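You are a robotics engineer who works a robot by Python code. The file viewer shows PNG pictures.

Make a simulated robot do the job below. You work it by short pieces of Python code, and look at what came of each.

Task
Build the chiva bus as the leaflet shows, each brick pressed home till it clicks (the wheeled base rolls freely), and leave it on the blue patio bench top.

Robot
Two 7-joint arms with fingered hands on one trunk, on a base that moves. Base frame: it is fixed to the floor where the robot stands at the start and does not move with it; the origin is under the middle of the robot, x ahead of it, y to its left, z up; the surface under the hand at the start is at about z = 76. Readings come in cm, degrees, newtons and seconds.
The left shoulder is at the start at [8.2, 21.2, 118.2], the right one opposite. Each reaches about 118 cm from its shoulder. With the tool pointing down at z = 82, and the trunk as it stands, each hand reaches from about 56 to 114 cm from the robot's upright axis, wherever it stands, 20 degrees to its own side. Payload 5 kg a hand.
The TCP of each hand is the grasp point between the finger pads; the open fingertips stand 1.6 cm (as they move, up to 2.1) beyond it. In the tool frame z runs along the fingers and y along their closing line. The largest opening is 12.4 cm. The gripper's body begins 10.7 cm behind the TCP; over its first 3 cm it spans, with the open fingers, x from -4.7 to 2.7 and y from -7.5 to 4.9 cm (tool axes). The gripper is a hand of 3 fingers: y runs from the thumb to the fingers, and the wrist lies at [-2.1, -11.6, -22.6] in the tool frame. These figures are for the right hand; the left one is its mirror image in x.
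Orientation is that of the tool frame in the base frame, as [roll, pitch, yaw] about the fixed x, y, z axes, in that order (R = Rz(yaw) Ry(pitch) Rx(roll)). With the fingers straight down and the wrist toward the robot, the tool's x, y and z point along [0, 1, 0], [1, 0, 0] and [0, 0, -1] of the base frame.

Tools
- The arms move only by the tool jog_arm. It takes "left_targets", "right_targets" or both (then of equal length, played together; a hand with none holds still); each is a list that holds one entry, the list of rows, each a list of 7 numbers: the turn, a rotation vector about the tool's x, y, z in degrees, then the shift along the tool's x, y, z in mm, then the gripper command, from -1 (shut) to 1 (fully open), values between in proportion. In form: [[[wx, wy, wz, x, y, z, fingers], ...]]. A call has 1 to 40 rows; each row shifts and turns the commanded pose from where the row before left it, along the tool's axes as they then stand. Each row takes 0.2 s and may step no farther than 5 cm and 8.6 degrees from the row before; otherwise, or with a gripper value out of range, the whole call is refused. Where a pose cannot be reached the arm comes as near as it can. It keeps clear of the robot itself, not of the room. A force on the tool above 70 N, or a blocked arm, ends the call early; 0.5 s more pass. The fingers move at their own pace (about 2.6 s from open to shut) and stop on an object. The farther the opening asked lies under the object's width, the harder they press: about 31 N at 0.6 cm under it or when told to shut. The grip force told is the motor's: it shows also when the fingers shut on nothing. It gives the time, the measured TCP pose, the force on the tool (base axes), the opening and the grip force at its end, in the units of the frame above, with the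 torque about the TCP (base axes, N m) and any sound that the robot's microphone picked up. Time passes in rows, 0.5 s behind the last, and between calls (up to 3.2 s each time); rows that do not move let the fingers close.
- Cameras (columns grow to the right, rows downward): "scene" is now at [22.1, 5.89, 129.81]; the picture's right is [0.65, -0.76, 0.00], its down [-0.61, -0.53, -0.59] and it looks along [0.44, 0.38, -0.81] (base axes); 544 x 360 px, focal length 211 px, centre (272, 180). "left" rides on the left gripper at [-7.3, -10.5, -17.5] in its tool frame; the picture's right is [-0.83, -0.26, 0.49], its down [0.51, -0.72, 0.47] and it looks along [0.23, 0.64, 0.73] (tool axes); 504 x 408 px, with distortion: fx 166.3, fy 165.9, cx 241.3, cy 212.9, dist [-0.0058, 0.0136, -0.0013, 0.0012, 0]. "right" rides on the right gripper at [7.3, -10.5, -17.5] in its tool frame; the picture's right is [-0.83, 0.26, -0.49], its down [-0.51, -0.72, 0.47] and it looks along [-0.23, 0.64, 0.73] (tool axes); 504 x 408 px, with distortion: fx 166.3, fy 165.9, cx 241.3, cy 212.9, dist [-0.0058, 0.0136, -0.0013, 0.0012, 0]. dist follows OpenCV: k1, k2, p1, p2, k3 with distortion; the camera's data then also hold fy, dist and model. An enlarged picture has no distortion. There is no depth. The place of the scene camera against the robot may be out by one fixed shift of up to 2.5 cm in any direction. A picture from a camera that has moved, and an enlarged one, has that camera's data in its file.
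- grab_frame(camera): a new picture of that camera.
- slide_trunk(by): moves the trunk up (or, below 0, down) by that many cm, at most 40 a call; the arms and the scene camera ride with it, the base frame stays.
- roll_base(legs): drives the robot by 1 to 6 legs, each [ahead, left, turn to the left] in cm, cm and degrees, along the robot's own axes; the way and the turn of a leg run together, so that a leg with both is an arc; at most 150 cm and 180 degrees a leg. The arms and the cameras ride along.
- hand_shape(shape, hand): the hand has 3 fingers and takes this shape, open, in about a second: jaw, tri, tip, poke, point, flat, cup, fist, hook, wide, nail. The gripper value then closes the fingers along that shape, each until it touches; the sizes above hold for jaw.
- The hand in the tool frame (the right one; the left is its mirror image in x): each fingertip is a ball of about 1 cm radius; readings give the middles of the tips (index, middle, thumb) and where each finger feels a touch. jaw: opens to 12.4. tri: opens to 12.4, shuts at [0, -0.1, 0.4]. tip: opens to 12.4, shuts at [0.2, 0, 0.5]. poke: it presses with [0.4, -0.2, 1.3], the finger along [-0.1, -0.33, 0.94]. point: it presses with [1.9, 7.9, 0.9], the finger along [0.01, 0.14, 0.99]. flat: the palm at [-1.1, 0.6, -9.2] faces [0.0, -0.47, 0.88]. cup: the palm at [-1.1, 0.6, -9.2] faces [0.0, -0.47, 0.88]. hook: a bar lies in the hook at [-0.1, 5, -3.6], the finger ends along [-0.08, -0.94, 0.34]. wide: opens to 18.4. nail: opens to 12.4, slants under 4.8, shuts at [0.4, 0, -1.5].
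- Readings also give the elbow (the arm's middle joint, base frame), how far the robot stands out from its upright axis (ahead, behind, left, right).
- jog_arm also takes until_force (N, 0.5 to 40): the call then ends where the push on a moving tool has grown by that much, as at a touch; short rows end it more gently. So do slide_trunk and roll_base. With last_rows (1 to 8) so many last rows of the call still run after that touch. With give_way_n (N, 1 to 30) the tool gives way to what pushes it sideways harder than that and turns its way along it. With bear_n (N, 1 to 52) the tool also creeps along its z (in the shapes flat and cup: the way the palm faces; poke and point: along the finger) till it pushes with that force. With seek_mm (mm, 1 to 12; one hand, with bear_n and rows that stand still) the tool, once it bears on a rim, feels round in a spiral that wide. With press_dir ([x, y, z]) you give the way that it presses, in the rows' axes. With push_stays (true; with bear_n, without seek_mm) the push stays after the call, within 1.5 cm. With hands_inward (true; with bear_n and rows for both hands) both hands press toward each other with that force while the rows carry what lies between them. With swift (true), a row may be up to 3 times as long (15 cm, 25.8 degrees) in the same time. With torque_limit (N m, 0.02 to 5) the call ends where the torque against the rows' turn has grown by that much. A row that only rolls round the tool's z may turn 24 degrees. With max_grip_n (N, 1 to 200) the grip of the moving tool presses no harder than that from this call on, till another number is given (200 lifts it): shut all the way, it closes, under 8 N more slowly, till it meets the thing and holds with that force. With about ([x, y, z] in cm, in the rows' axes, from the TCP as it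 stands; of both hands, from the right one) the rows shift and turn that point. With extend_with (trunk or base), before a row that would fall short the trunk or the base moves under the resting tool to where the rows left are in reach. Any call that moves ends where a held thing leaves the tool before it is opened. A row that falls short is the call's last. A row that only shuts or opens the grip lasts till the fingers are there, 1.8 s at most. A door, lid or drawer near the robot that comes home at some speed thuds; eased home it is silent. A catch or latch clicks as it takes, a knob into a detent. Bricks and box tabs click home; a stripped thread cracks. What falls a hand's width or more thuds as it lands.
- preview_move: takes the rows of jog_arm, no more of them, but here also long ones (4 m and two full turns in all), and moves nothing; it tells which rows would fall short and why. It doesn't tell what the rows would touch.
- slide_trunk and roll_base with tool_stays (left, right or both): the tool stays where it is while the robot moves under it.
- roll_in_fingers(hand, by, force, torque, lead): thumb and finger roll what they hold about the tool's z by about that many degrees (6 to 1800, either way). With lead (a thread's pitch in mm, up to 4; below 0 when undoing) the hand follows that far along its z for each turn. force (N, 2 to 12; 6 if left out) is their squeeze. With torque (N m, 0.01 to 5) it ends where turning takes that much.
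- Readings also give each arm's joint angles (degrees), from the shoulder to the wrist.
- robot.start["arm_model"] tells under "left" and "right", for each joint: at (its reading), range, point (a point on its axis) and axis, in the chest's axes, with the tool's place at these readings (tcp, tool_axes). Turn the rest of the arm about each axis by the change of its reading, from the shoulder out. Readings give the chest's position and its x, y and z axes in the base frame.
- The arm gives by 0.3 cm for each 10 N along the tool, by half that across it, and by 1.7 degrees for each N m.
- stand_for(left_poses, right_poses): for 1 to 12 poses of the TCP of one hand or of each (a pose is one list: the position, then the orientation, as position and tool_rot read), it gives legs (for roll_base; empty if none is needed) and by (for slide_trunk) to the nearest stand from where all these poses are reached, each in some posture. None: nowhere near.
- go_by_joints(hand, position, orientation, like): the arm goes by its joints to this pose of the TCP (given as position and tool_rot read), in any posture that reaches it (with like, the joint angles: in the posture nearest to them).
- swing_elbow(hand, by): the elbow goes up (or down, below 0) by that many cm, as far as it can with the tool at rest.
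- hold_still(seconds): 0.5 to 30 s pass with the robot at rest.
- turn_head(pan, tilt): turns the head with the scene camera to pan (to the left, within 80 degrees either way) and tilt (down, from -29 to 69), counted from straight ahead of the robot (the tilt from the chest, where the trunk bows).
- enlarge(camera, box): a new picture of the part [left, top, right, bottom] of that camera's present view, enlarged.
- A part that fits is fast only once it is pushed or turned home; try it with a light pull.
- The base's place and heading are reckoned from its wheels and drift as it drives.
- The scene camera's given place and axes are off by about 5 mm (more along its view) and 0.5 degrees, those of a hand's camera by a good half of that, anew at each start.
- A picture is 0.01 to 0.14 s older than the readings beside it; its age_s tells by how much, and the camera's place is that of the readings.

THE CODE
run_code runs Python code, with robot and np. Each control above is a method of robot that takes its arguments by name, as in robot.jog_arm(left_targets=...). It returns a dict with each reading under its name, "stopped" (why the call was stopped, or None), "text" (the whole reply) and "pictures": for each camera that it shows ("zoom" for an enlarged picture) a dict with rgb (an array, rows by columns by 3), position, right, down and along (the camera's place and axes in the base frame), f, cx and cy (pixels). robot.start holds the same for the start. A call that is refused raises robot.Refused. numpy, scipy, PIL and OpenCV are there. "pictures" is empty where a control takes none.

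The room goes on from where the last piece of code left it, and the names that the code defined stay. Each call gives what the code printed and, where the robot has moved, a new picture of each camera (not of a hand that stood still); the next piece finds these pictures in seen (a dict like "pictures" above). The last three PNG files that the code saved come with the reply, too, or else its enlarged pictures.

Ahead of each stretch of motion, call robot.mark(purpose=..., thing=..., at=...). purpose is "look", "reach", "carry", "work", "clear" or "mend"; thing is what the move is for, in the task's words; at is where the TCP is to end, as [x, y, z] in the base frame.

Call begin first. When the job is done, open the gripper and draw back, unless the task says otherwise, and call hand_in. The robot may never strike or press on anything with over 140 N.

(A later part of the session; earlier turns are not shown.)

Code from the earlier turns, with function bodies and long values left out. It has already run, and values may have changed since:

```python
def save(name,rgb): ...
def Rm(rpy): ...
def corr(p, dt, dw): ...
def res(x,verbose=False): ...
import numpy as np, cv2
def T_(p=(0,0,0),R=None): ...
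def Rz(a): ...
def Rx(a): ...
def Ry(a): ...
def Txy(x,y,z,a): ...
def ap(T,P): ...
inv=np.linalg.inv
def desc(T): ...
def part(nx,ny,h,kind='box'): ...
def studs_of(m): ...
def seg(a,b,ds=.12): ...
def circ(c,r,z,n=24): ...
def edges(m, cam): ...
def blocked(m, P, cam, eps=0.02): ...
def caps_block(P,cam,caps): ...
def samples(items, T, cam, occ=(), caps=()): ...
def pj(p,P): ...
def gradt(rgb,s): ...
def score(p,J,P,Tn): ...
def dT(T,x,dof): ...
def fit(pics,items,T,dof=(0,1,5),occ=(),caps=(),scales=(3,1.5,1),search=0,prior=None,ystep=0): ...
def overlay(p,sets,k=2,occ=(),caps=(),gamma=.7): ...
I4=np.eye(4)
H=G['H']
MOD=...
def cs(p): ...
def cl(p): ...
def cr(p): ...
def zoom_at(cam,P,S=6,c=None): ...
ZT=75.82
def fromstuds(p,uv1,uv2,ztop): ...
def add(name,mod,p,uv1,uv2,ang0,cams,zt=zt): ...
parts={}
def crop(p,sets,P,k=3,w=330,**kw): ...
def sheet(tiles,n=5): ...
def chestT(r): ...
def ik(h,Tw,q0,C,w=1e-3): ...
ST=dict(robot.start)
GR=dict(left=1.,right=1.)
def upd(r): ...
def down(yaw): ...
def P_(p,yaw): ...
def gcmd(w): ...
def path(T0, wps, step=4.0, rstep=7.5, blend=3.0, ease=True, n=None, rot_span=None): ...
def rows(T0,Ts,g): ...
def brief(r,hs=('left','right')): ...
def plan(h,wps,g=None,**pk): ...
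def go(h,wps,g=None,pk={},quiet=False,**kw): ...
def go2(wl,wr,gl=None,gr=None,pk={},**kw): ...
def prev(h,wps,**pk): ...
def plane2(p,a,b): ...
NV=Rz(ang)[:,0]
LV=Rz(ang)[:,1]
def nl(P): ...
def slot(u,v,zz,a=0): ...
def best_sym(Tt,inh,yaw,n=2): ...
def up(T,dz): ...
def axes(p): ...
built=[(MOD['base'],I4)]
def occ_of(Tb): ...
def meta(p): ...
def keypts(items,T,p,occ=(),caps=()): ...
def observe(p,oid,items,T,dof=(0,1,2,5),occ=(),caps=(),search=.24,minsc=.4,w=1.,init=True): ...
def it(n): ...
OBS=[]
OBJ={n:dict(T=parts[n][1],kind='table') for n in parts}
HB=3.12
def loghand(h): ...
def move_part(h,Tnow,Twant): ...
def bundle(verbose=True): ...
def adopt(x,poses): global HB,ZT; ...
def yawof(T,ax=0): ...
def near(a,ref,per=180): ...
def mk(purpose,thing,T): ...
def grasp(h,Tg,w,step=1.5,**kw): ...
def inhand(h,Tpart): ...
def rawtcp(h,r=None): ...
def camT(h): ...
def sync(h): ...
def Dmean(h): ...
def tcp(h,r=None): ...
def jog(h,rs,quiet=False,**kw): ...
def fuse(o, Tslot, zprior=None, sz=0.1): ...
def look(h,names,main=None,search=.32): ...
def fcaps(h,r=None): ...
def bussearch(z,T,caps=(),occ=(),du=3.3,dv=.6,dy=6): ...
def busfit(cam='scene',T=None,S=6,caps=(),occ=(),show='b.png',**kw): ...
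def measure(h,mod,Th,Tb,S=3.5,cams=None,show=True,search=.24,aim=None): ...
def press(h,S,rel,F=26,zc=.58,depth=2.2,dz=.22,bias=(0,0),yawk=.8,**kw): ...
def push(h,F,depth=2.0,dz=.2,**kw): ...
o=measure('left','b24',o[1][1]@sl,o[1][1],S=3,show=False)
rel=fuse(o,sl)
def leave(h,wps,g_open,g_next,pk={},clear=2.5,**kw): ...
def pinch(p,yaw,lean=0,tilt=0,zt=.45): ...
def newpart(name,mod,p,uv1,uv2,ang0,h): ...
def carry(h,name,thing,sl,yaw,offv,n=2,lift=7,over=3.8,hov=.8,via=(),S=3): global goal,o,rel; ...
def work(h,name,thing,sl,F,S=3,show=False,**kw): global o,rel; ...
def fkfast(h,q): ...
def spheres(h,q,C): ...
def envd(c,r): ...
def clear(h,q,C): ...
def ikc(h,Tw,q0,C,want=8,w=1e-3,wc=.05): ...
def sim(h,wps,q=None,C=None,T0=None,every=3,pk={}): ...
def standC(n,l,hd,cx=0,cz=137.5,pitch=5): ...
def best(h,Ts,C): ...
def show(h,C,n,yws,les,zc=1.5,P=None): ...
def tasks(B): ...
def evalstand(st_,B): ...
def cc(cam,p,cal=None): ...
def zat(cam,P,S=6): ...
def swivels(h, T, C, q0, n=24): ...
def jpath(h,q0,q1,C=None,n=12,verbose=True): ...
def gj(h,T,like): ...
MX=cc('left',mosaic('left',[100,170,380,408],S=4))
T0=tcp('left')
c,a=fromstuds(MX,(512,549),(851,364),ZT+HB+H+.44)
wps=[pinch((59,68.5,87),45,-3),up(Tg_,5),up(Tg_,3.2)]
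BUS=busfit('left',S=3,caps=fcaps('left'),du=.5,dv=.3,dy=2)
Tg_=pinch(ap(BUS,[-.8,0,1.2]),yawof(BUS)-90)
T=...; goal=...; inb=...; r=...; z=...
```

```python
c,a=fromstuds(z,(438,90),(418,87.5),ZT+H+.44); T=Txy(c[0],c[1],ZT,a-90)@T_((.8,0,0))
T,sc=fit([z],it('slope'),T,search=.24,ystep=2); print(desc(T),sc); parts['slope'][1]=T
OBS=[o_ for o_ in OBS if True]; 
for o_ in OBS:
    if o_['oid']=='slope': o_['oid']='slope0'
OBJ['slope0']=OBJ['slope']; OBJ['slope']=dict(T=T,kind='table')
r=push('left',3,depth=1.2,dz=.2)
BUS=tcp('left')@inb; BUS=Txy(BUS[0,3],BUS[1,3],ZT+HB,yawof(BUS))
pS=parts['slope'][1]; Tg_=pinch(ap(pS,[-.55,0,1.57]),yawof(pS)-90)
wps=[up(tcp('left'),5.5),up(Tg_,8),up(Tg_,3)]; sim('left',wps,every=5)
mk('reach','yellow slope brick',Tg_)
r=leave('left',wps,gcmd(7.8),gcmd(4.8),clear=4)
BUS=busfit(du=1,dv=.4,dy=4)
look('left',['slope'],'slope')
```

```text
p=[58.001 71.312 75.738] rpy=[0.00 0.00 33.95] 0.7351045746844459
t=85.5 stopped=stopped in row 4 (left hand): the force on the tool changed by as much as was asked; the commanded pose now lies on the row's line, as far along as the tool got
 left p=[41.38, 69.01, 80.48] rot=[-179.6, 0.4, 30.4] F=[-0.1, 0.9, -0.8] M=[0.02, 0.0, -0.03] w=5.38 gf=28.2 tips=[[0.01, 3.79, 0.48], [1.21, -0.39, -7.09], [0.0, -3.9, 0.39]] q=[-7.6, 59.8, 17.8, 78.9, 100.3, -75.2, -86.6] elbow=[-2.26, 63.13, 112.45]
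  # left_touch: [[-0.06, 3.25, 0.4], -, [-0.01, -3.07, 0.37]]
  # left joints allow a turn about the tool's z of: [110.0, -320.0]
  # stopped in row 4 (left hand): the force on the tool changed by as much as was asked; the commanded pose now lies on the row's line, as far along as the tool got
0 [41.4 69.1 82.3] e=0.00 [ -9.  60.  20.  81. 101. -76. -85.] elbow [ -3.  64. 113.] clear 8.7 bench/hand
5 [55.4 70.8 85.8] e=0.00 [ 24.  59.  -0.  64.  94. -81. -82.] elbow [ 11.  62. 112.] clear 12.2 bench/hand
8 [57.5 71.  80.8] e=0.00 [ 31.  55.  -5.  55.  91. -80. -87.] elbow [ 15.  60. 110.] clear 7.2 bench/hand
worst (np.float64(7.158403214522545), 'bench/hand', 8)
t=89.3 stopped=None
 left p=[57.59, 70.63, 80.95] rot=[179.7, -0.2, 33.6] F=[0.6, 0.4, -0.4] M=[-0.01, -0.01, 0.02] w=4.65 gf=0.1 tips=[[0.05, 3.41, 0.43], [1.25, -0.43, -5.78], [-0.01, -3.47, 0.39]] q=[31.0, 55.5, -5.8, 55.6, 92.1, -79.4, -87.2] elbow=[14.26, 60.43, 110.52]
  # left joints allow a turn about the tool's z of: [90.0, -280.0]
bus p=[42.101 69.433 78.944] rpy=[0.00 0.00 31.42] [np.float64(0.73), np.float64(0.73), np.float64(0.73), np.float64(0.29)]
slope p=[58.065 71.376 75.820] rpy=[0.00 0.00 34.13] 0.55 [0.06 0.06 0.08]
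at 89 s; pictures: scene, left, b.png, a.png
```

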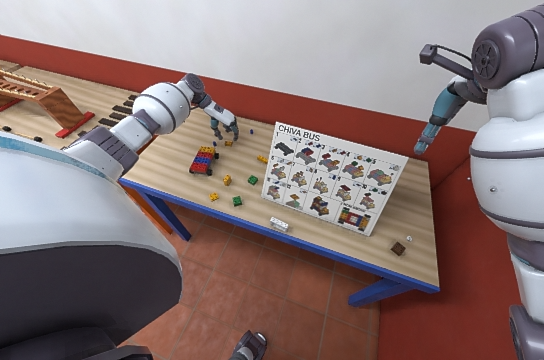

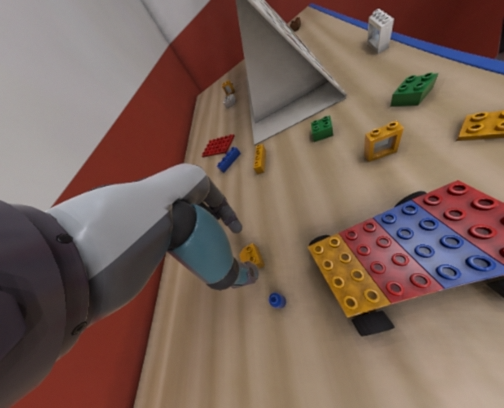

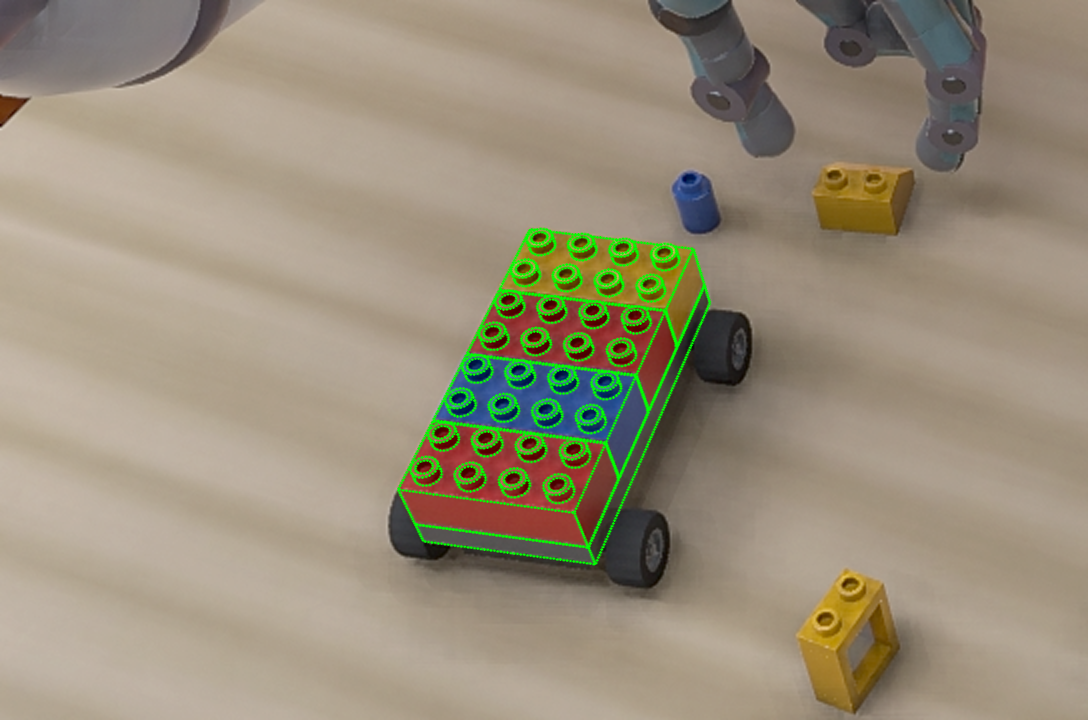

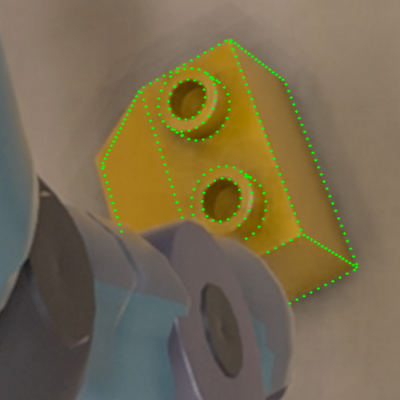

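```python
MOD['slope']['lo']=.62
pS=Txy(58.03,71.35,ZT,34.05); Tg_=pinch(ap(pS,[-.55,0,1.55]),yawof(pS)-90)
r=grasp('left',Tg_,1.8)
if r:
    inh=inhand('left',pS); print(desc(inh)); sl=slot(7,2,H)
    carry('left','slope','yellow slope brick',sl,-60,(0,0),n=1,lift=7.5,over=2.4,hov=.85)
```

```text
t=92.6 stopped=None
 left p=[57.63, 71.02, 77.77] rot=[-179.9, -0.1, 33.9] F=[0.8, -0.4, 1.0] M=[-0.04, -0.01, 0.05] w=2.4 gf=31.1 tips=[[-1.31, 2.08, 0.42], [1.28, -0.34, -6.68], [0.71, -2.0, 0.28]] q=[32.7, 53.6, -6.9, 51.0, 90.7, -78.5, -90.2] elbow=[15.82, 59.54, 109.81]
  # left_touch: [[-1.04, 1.67, 0.42], -, [0.34, -1.36, 0.19]]
  # left joints allow a turn about the tool's z of: [50.0, -260.0]
p=[0.450 0.155 1.969] rpy=[179.83 -0.12 -0.05]
t=94.7 stopped=None
 left p=[45.61, 71.71, 83.57] rot=[-179.9, 0.3, 31.6] F=[-0.4, -0.2, -0.2] M=[-0.03, 0.04, -0.02] w=2.49 gf=31.1 tips=[[-0.2, 2.11, 0.53], [1.34, -0.26, -7.12], [-0.47, -2.28, 0.27]] q=[1.2, 63.5, 11.7, 72.9, 102.6, -76.6, -86.2] elbow=[1.92, 64.36, 114.33]
  # left_touch: [[-0.29, 1.65, 0.48], -, [-0.37, -1.43, 0.31]]
  # left joints allow a turn about the tool's z of: [100.0, -180.0]
left held p=[45.958 72.012 81.675] rpy=[0.10 0.33 36.87] 0.6 | bus p=[42.226 69.508 78.943] rpy=[0.00 0.00 31.62] 0.72
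scene held p=[45.834 71.973 81.731] rpy=[0.10 0.33 35.69] 0.65 | bus p=[42.113 69.437 78.944] rpy=[0.00 0.00 31.54] 0.7
  rel left [-0.308  0.175  0.812] 5.25
  rel scene [-0.302  0.215  0.867] 4.15
  fused [-0.329  0.208  0.871] 4.97 z prior 0.87
at 95 s; pictures: scene, left, left_m.png, scene_m.png
```

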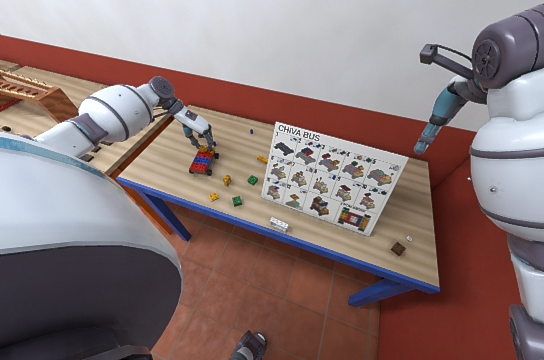

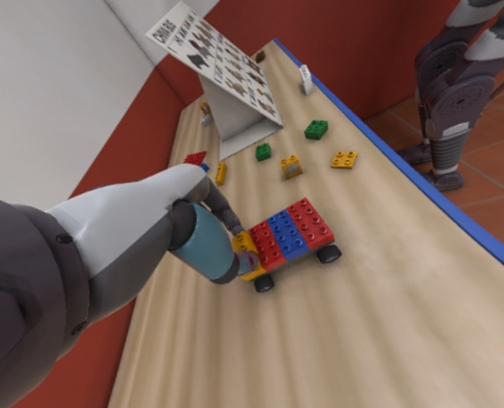

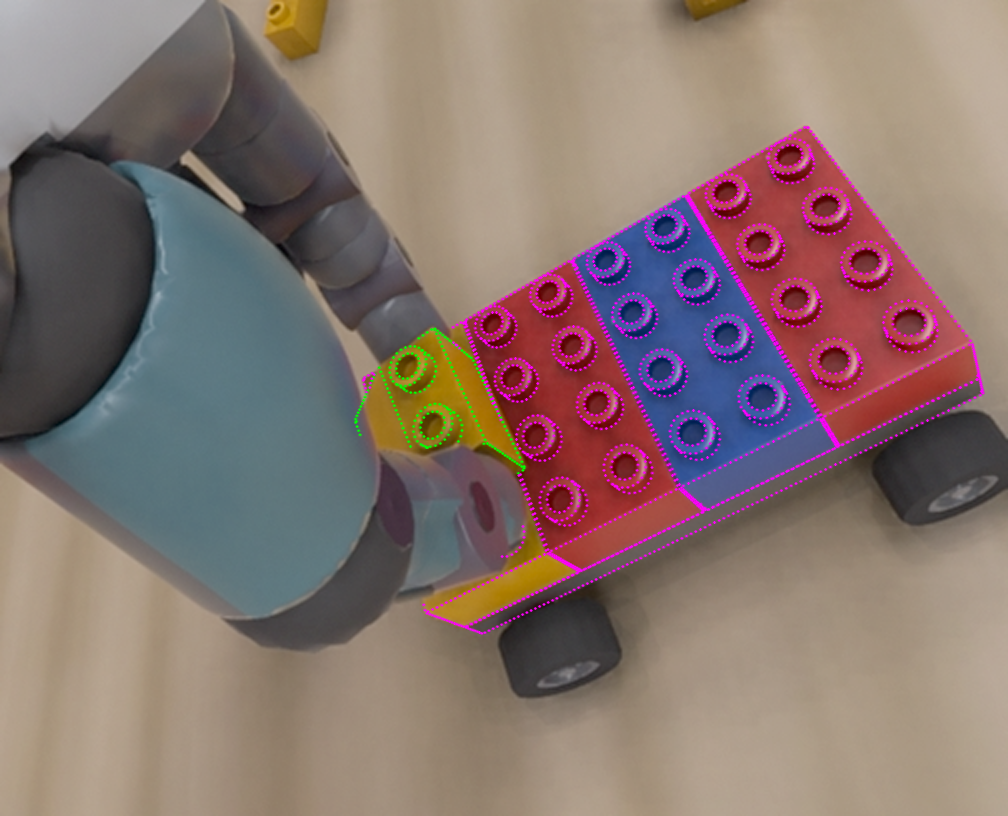

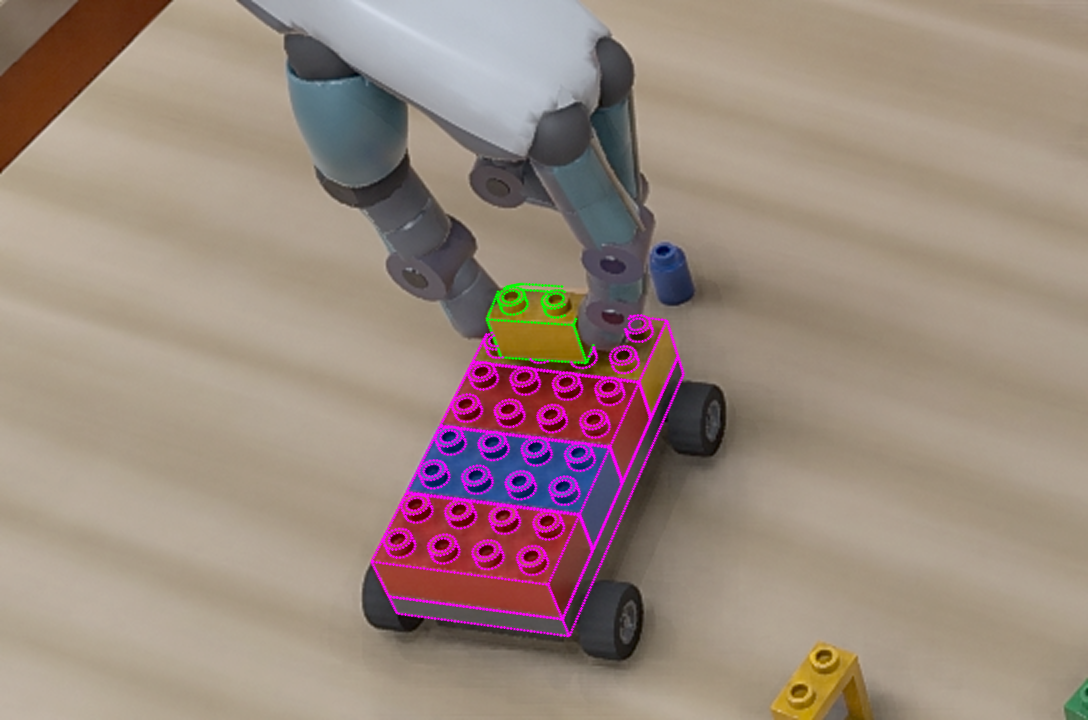

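```python
def tiltfit(h,mod,o):
    for T1,T2,z in o:
        T,sc=fit([z],[(MOD[mod],I4)],T1,dof=(0,1,3,4,5),caps=fcaps(h),scales=(2,1)); print('  tilt',z['cam'],desc(inv(T2@sl)@T),round(sc,2))
def align(h,name,sl,zc=.62,S=3.5,bias=(0,0),show=True,yawk=1.):
    global o,rel
    g0=tcp(h); Sx=o[0][1]@sl; Tn=Sx@rel; Tw=Sx@Txy(bias[0],bias[1],zc,yawof(rel)*(1-yawk))
    r=jog(h,rows(g0,path(g0,[Tw@inv(Tn)@g0],step=.5,rstep=3),GR[h]))
    D=tcp(h)@inv(g0)
    zp=(D@Tn)[2,3]-Sx[2,3]
    o=measure(h,parts[name][0],D@o[0][0],o[-1][1],S=S,show=show); rel=fuse(o,sl,zp)
tiltfit('left','slope',o)
align('left','slope',sl)
tiltfit('left','slope',o)
```

```text
tilt left p=[-0.419 0.238 0.812] rpy=[1.50 3.40 5.37] 0.63
  tilt scene p=[-0.577 0.279 0.867] rpy=[4.00 7.12 8.78] 0.65
t=95.9 stopped=None
 left p=[46.1, 71.64, 83.39] rot=[-179.9, 0.1, 26.6] F=[0.1, 0.8, 0.2] M=[-0.01, 0.04, 0.04] w=2.49 gf=31.2 tips=[[-0.2, 2.11, 0.53], [1.34, -0.26, -7.12], [-0.26, -2.14, 0.28]] q=[5.7, 63.4, 8.1, 70.4, 102.4, -80.0, -91.0] elbow=[3.48, 64.21, 114.01]
  # left_touch: [[-0.35, 1.54, 0.48], -, [-0.28, -1.47, 0.33]]
  # left joints allow a turn about the tool's z of: [100.0, -320.0]
left held p=[46.462 71.894 81.317] rpy=[-0.18 0.26 29.59] 0.58 | bus p=[42.233 69.485 78.835] rpy=[0.00 0.00 31.60] 0.69
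scene held p=[46.412 72.015 81.308] rpy=[-0.18 0.26 27.74] 0.66 | bus p=[42.104 69.431 78.944] rpy=[0.00 0.00 31.63] 0.7
  rel left [ 0.064 -0.165  0.562] -2.01
  rel scene [ 0.223 -0.058  0.444] -3.88
  fused [ 0.062 -0.153  0.58 ] -2.48 z prior 0.5
  tilt left p=[-0.072 -0.101 0.562] rpy=[0.45 3.65 -1.70] 0.59
  tilt scene p=[0.029 -0.017 0.444] rpy=[2.42 5.56 -0.56] 0.64
at 96 s; pictures: scene, left, left_m.png, scene_m.png
```

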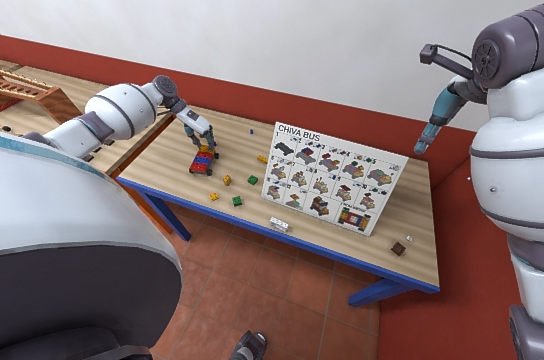

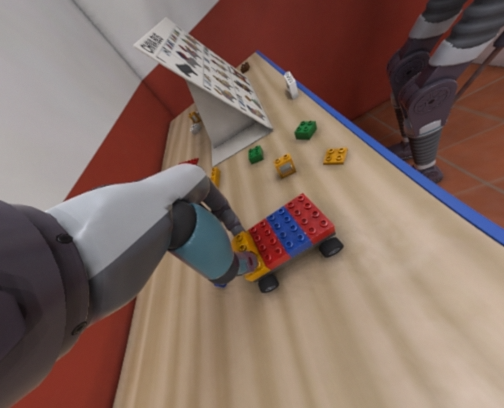

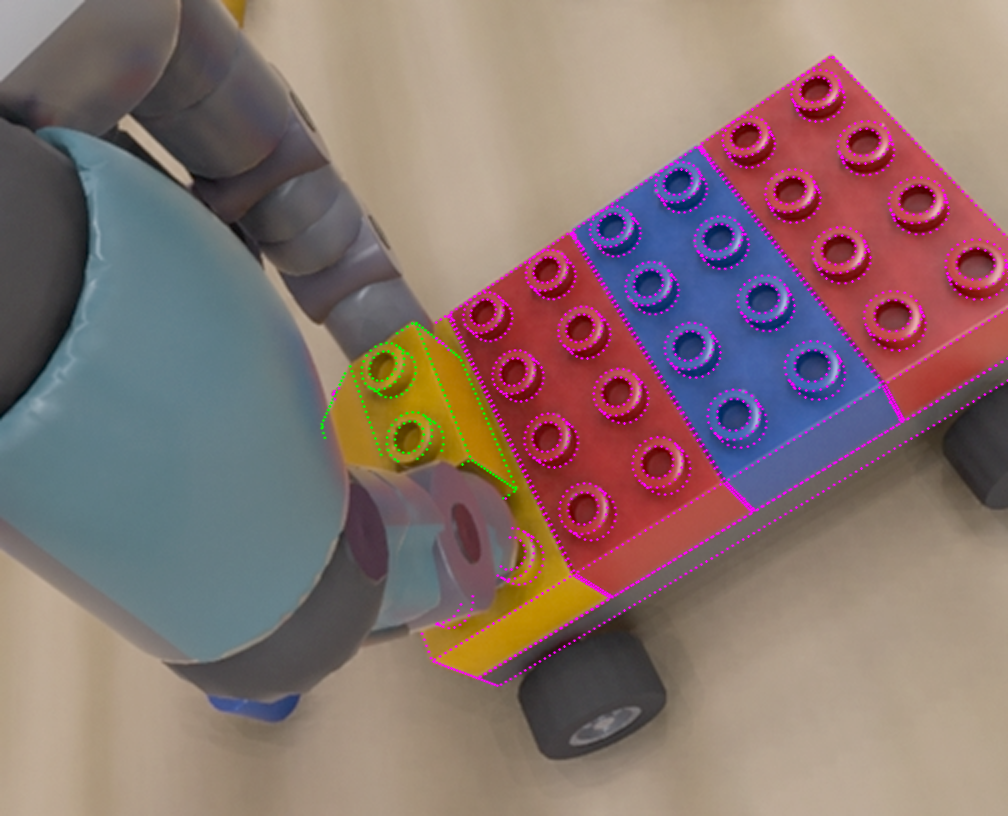

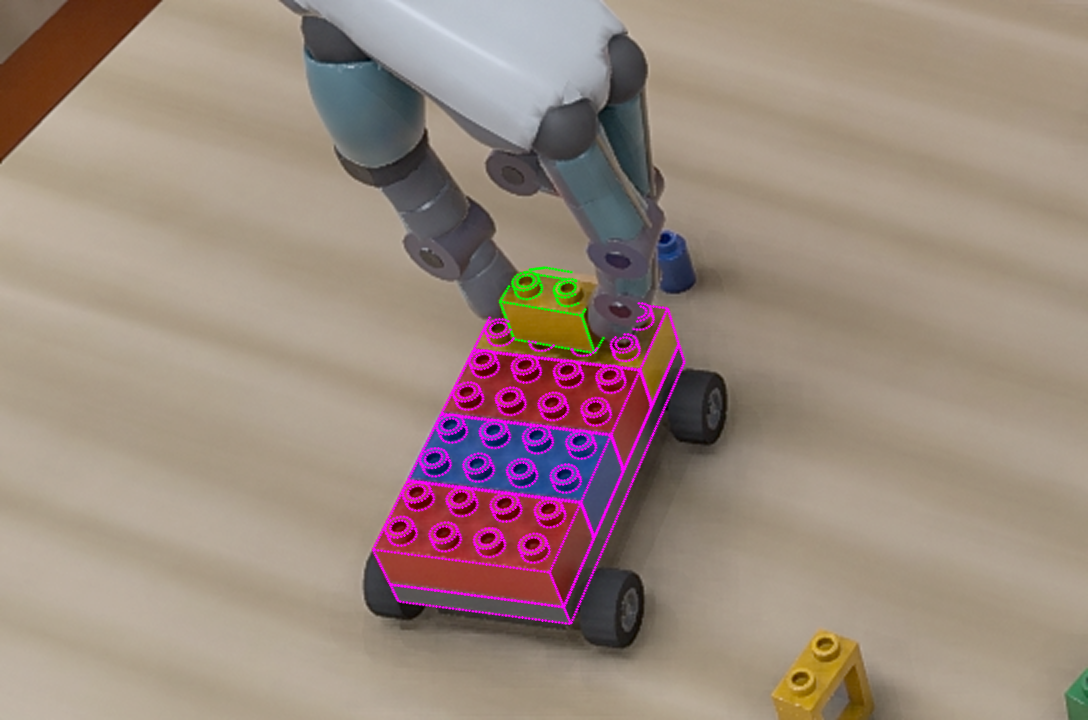

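```python
rel=T_((-.04,-.09,.56),Rm([.7,4,-1.4]))
r=work('left','slope','yellow slope brick',sl,20,S=3.5,show=True,yawk=1.,depth=1.8,dz=.18)
tiltfit('left','slope',o)
```

```text
t=98.7 stopped=stopped in row 11 (left hand): the force on the tool changed by as much as was asked; the commanded pose now lies on the row's line, as far along as the tool got
 left p=[45.96, 71.77, 83.28] rot=[179.5, -4.0, 27.9] F=[-0.7, 1.1, 2.3] M=[-0.04, 0.01, -0.01] w=2.51 gf=31.3 tips=[[-0.2, 2.11, 0.53], [1.34, -0.26, -7.12], [-0.01, -2.31, 0.29]] q=[0.8, 62.3, 13.0, 73.3, 102.2, -76.1, -92.0] elbow=[1.57, 63.96, 113.3]
  # left_touch: [[-0.21, 1.59, 0.54], -, [-0.1, -1.46, 0.31]]
  # left joints allow a turn about the tool's z of: [100.0, -320.0]
  # stopped in row 11 (left hand): the force on the tool changed by as much as was asked; the commanded pose now lies on the row's line, as far along as the tool got
left held p=[46.378 71.972 81.436] rpy=[0.00 0.00 26.06] 0.64 | bus p=[42.226 69.394 78.923] rpy=[0.00 0.00 31.38] 0.71
scene held p=[46.711 72.378 80.864] rpy=[0.00 0.00 21.63] 0.54 | bus p=[42.177 69.485 78.944] rpy=[0.00 0.00 31.54] 0.7
  rel left [0.087 0.038 0.592] -5.33
  rel scene [0.578 0.094 0.   ] -9.91
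  fused [ 0.2   -0.115  0.373] -6.47 z prior None
  tilt left p=[0.218 0.023 0.592] rpy=[0.85 -3.01 -5.15] 0.66
  tilt scene p=[0.365 0.016 0.000] rpy=[-3.12 2.44 -7.80] 0.6
at 99 s; pictures: scene, left, left_m.png, scene_m.png
```

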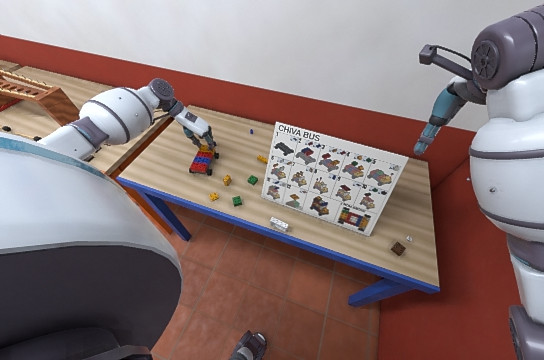

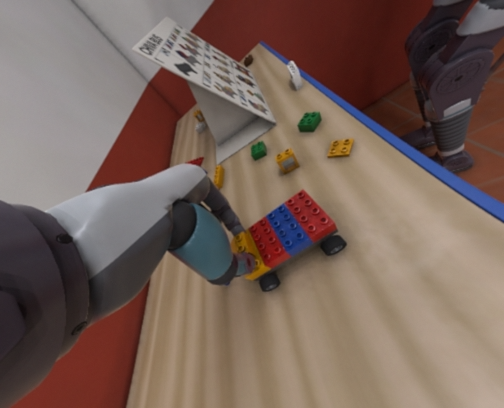

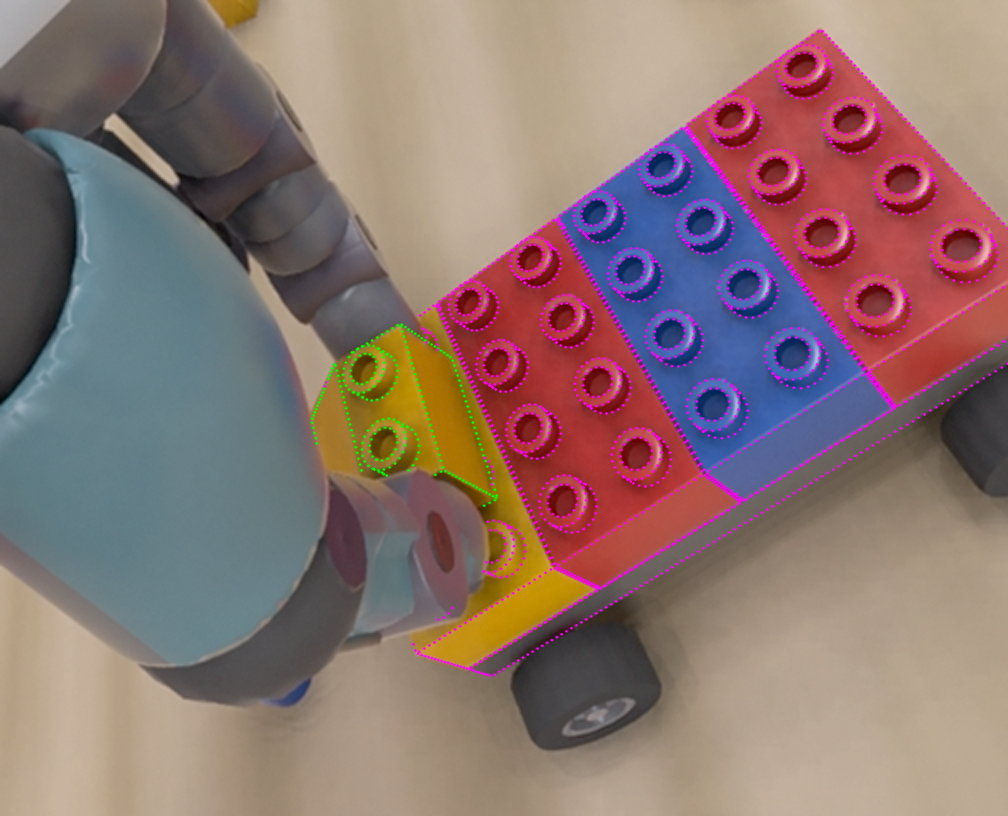

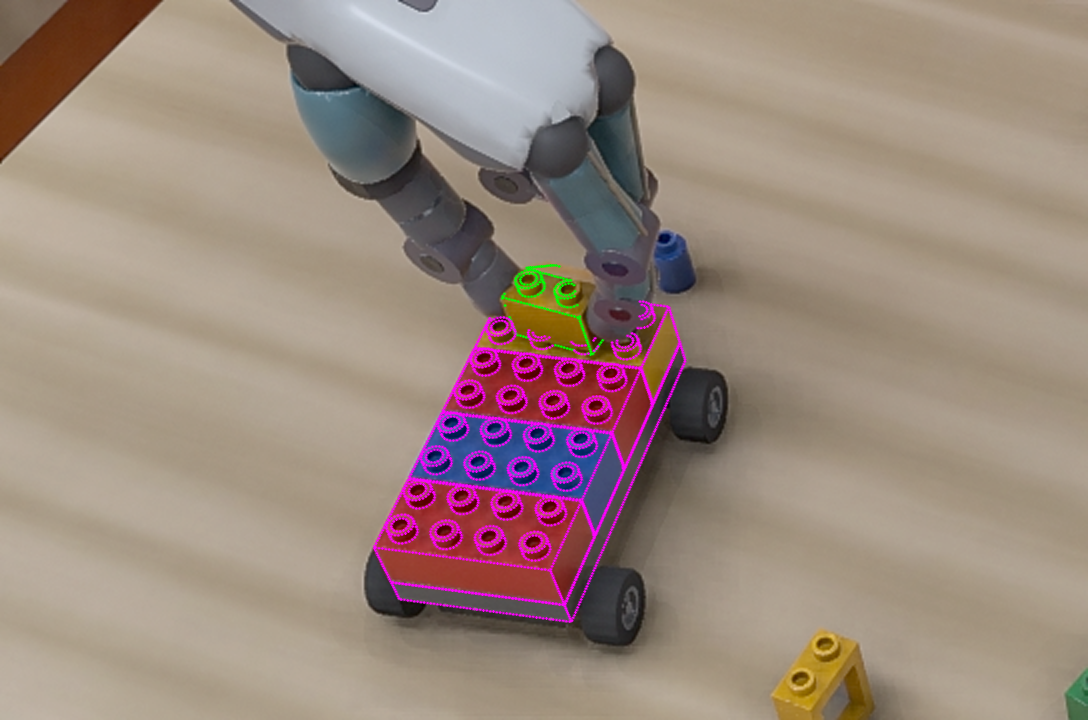

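```python
def fuse6(h,mod,o,sl,zprior,sz=.08,show=False):
    # joint 6-dof fit of the held part in its slot's frame; each camera is tied to the bus as it sees it
    ps=[]; Sx=o[0][1]@sl
    for T1,T2,z in o:
        D=o[0][1]@inv(T2); q=dict(z); q['position']=ap(D,z['position'])
        for k in('right','down','along'): q[k]=D[:3,:3]@z[k]
        ps.append(q)
    T=o[0][0]; pr=lambda Q:.01*((Q[2,3]-Sx[2,3]-zprior)/sz)**2 if zprior is not None else 0
    if zprior is not None:
        d=T[:3,3]+[0,0,1.5]-o[0][2]['position']; T=T.copy(); T[:3,3]+=d*(Sx[2,3]+zprior-T[2,3])/d[2]
    rnd=MOD[mod]['kind']=='round'
    T,sc=fit(ps,[(MOD[mod],I4)],T,dof=(0,1,2,3,4) if rnd else (0,1,2,3,4,5),caps=fcaps(h),scales=(2,1.2),prior=pr)
    R_=inv(Sx)@T; k=90*round(yawof(R_)/90) if not rnd else yawof(R_); R_=R_@Txy(0,0,0,-k); print('  joint',desc(R_),round(sc,2)); return R_
mk('mend','yellow slope brick',goal)
g0=tcp('left'); Sx=o[0][1]@sl; Tn=Sx@T_((.17,.02,.52),Rm([.5,-2,-5.2]))
g1=Sx@Txy(0,0,.7,0)@inv(Tn)@g0
r=jog('left',rows(g0,[up(g0,.25),g1,g1],GR['left']),max_grip_n=15)
o=measure('left','slope',Sx@Txy(0,0,.7,0),o[-1][1],S=3.5); zp=(tcp('left')@inh)[2,3]-(ZT+HB+H); rel=fuse(o,sl,zp); rel6=fuse6('left','slope',o,sl,zp)
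```

```text
t=100.1 stopped=None
 left p=[45.85, 71.74, 83.19] rot=[179.3, -2.0, 33.3] F=[-0.9, 1.0, 0.4] M=[-0.03, -0.03, 0.0] w=2.63 gf=15.3 tips=[[-0.2, 2.11, 0.53], [1.34, -0.26, -7.12], [0.19, -2.27, 0.22]] q=[-0.5, 62.1, 14.1, 74.0, 102.0, -74.5, -86.4] elbow=[0.92, 64.04, 113.45]
  # left_touch: [[-0.16, 1.58, 0.48], -, [0.03, -1.59, 0.28]]
  # left joints allow a turn about the tool's z of: [110.0, -310.0]
left held p=[46.376 71.968 81.282] rpy=[0.00 0.00 30.55] 0.58 | bus p=[42.128 69.357 78.960] rpy=[0.00 0.00 31.48] 0.68
scene held p=[46.146 71.704 81.543] rpy=[0.00 0.00 28.75] 0.61 | bus p=[42.014 69.372 78.944] rpy=[0.00 0.00 31.52] 0.71
  rel left [0.186 0.008 0.403] -0.93
  rel scene [-0.058 -0.173  0.679] -2.77
  fused [0.189 0.003 0.402] -1.39 z prior 0.46
  joint p=[0.259 0.020 0.472] rpy=[0.03 -2.38 -1.04] 0.62
at 100 s; pictures: scene, left, left_m.png, scene_m.png
```

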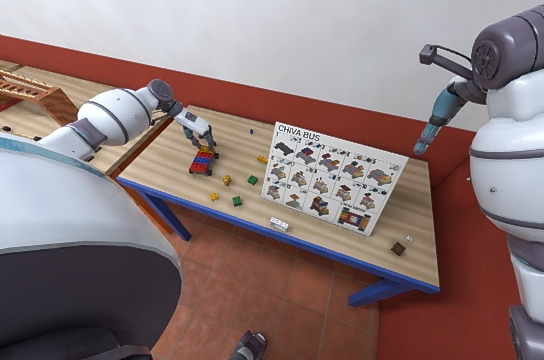

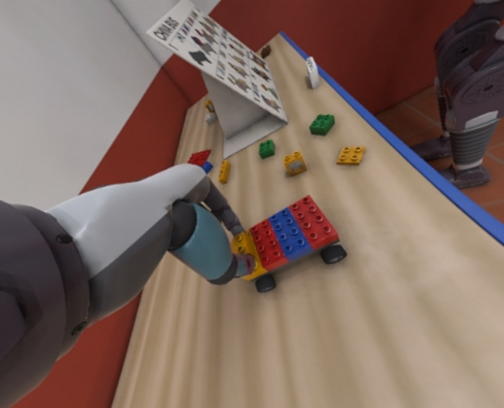

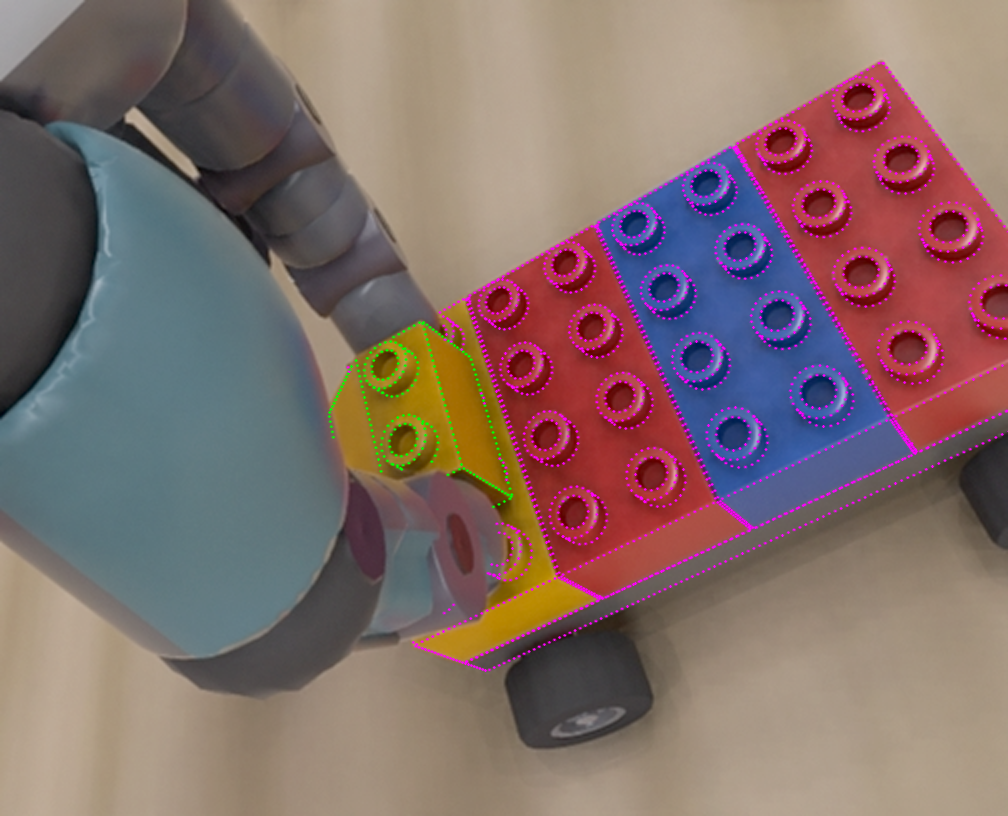

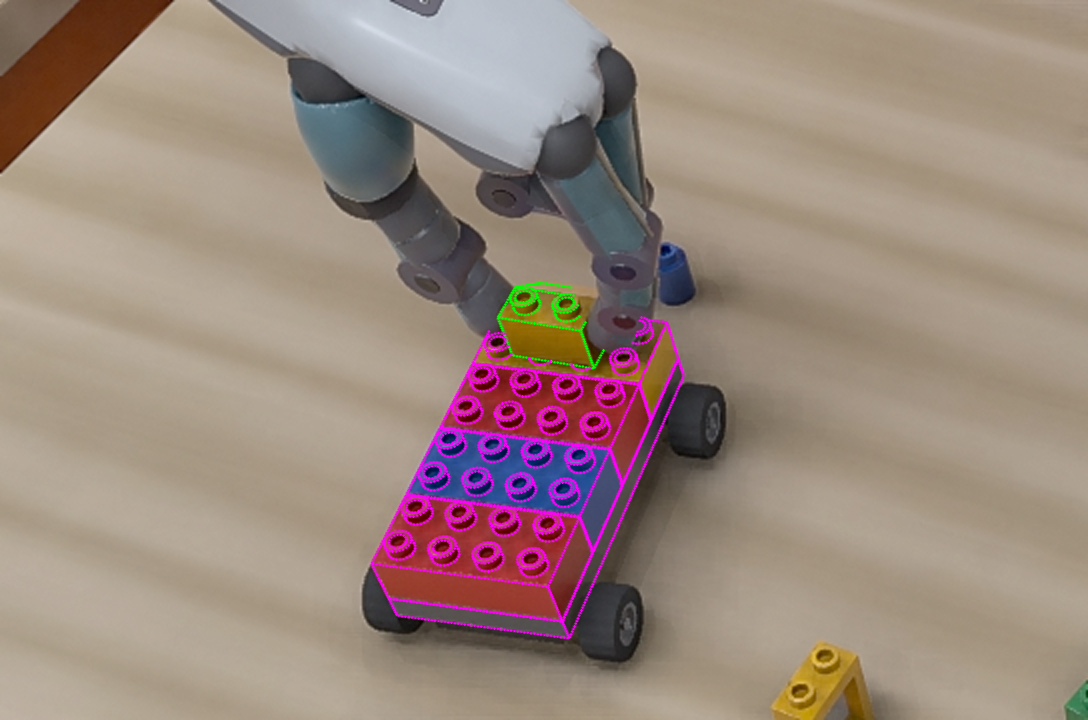

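```python
def realign(h,name,sl,R_,zc=.7,pre=.3,S=3.5,show=False,**kw):
    global o,rel,rel6
    g0=tcp(h); Sx=o[0][1]@sl; Tn=Sx@R_; g1=Sx@Txy(0,0,zc,0)@inv(Tn)@g0
    Ts=([up(g0,pre)] if pre else [])+path(up(g0,pre),[g1],step=.5,rstep=3)
    r=jog(h,rows(g0,Ts,GR[h]),**kw)
    D=tcp(h)@inv(g0); zp=(D@Tn)[2,3]-Sx[2,3]
    k=90*round(yawof(inv(Sx)@o[0][0])/90)
    o=measure(h,parts[name][0],D@Tn@Txy(0,0,0,k),o[-1][1],S=S,show=show); rel=fuse(o,sl,zp); rel6=fuse6(h,parts[name][0],o,sl,zp)
realign('left','slope',sl,rel6,zc=.75)
```

```text
t=101.3 stopped=None
 left p=[45.57, 71.6, 83.4] rot=[179.3, 0.2, 34.5] F=[0.3, 0.7, 0.8] M=[-0.01, 0.01, -0.03] w=2.67 gf=14.7 tips=[[-0.2, 2.11, 0.53], [1.34, -0.26, -7.12], [0.07, -2.35, 0.38]] q=[0.4, 62.5, 13.2, 73.4, 102.3, -75.5, -84.3] elbow=[1.77, 63.84, 113.76]
  # left_touch: [[-0.2, 1.61, 0.48], -, [0.01, -1.59, 0.33]]
  # left joints allow a turn about the tool's z of: [110.0, -180.0]
left held p=[46.273 71.703 81.410] rpy=[-0.11 -0.27 32.94] 0.6 | bus p=[42.085 69.207 78.855] rpy=[0.00 0.00 31.37] 0.69
scene held p=[46.201 71.949 81.485] rpy=[-0.11 -0.27 31.00] 0.67 | bus p=[42.003 69.373 78.944] rpy=[0.00 0.00 31.57] 0.71
  rel left [ 0.075 -0.049  0.635] 1.56
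  rel scene [ 0.126 -0.002  0.621] -0.57
  fused [ 0.068 -0.036  0.657] 1.03 z prior 0.61
  joint p=[-0.006 -0.020 0.643] rpy=[-0.13 1.61 1.60] 0.62
at 101 s; pictures: scene, 509_zoom.png, 511_zoom.png
```

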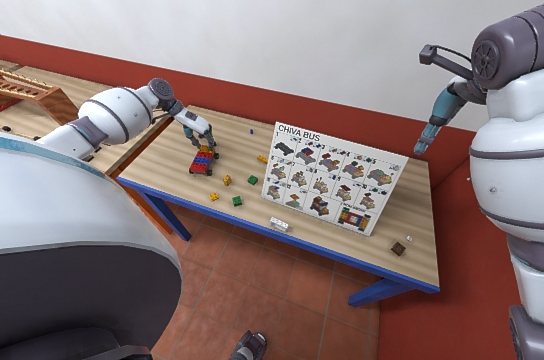

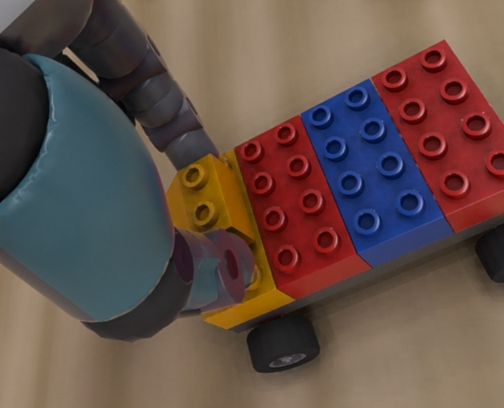

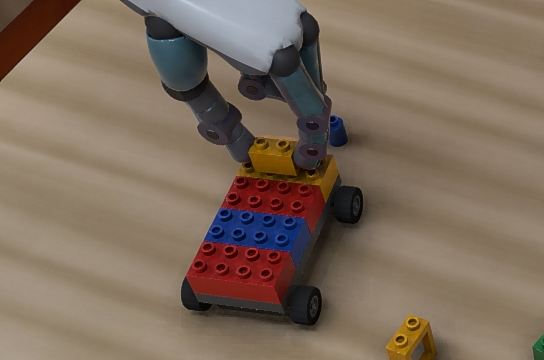

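```python
rel=T_((.02,-.025,.64),Rm([0,.8,1.2]))
r=work('left','slope','yellow slope brick',sl,18,S=3.5,show=True,yawk=.8,depth=1.8,dz=.18)
```

```text
t=103.8 stopped=stopped in row 10 (left hand): the force on the tool changed by as much as was asked; the commanded pose now lies on the row's line, as far along as the tool got
 left p=[45.79, 71.62, 83.14] rot=[179.4, -0.3, 33.4] F=[-0.1, 0.3, 2.5] M=[0.0, 0.03, 0.0] w=2.74 gf=15.2 tips=[[-0.2, 2.11, 0.53], [1.34, -0.26, -7.12], [-0.02, -2.43, 0.24]] q=[0.9, 62.2, 12.9, 73.2, 101.9, -75.7, -85.4] elbow=[1.56, 63.98, 113.3]
  # left_touch: [[-0.22, 1.59, 0.51], -, [-0.12, -1.7, 0.42]]
  # left joints allow a turn about the tool's z of: [110.0, -180.0]
  # stopped in row 10 (left hand): the force on the tool changed by as much as was asked; the commanded pose now lies on the row's line, as far along as the tool got
left held p=[46.288 71.828 81.190] rpy=[0.00 0.00 31.49] 0.59 | bus p=[42.010 69.303 78.952] rpy=[0.00 0.00 31.23] 0.7
scene held p=[46.376 72.271 80.864] rpy=[0.00 0.00 31.34] 0.6 | bus p=[41.959 69.309 78.944] rpy=[0.00 0.00 31.31] 0.71
  rel left [ 0.167 -0.059  0.318] 0.26
  rel scene [0.513 0.235 0.   ] 0.02
  fused [ 0.133 -0.011  0.399] 0.2 z prior None
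at 104 s; pictures: scene, left, left_m.png, scene_m.png
```

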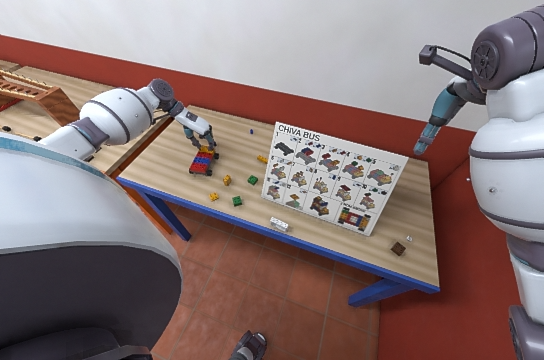

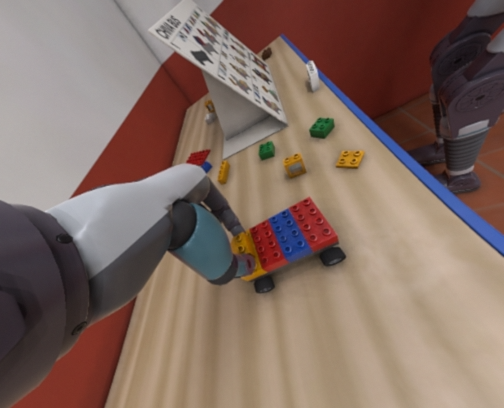

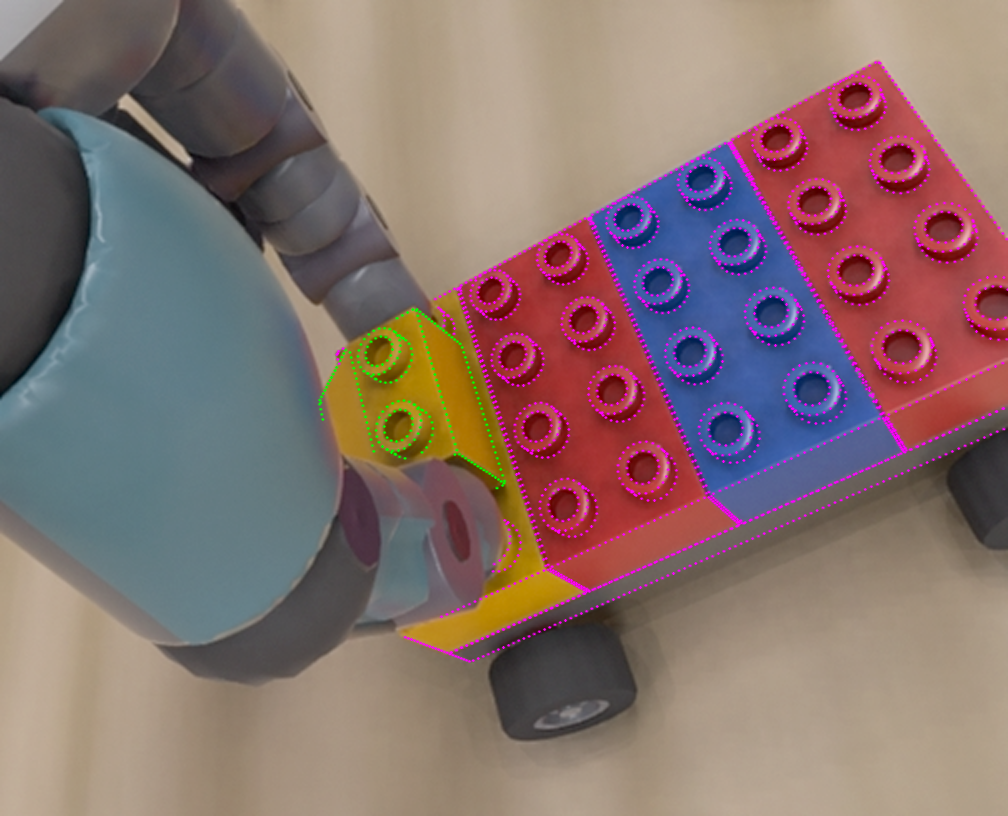

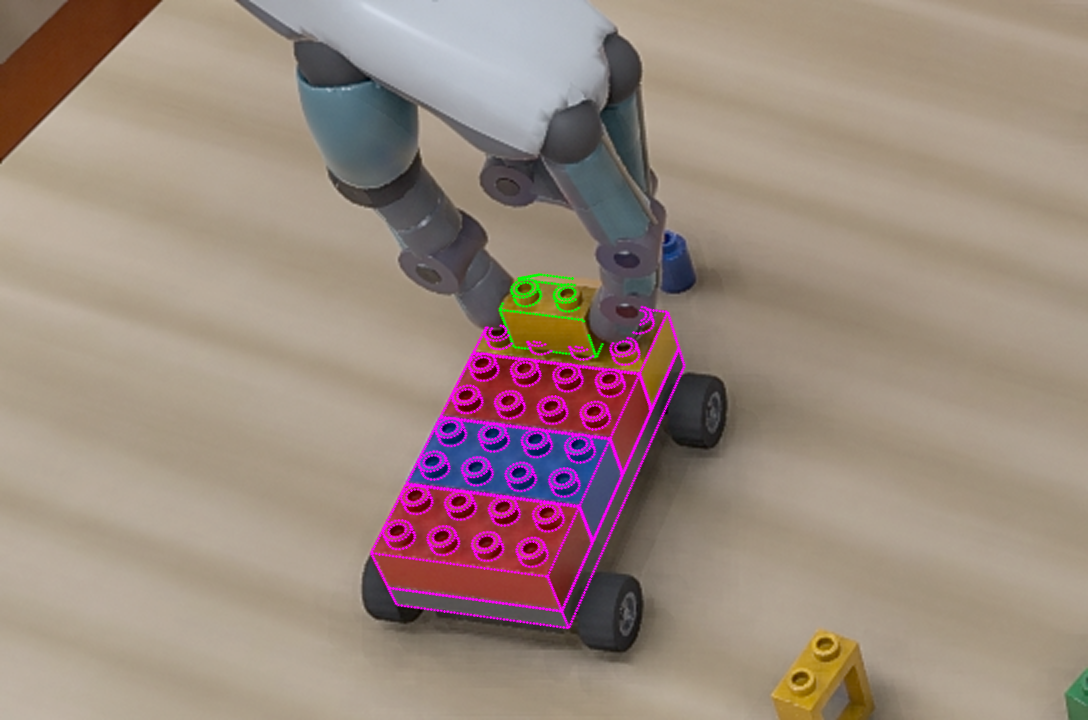

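```python
zp=(tcp('left')@inh)[2,3]-(ZT+HB+H); print(zp)
o=measure('left','slope',o[0][1]@sl@Txy(.13,0,.4,0),o[-1][1],S=3.5,show=False); rel6=fuse6('left','slope',o,sl,.42)
z=zat('left',(o[0][1]@sl)[:3,3]+[-1,-.5,1],6)
def enh(rgb,k=2):
    g=cv2.cvtColor(rgb,cv2.COLOR_RGB2LAB); g[...,0]=cv2.createCLAHE(3,(4,4)).apply(g[...,0]); return cv2.cvtColor(g,cv2.COLOR_LAB2RGB)
ze=dict(z); ze['rgb']=enh(z['rgb'])
save('a.png',cv2.resize(ze['rgb'],None,fx=2.5,fy=2.5,interpolation=cv2.INTER_CUBIC))
Tsl=o[0][1]@sl@rel6
save('b.png',overlay(ze,[(it('slope'),Tsl),(built,o[0][1])],k=2.5,occ=[(MOD['slope'],Tsl)],caps=fcaps('left'),gamma=1))
print(desc(tcp('left')))
```

```text
0.39790052766873885
left held p=[46.326 71.821 81.127] rpy=[0.00 0.00 31.75] 0.6 | bus p=[42.009 69.311 78.962] rpy=[0.00 0.00 31.24] 0.69
scene held p=[46.192 71.863 81.272] rpy=[0.00 0.00 31.21] 0.62 | bus p=[41.959 69.309 78.944] rpy=[0.00 0.00 31.30] 0.71
  joint p=[0.173 -0.047 0.422] rpy=[-1.09 -1.26 0.07] 0.61
p=[45.699 71.575 83.227] rpy=[179.42 -0.34 33.38]
at 104 s; pictures: a.png, b.png
```

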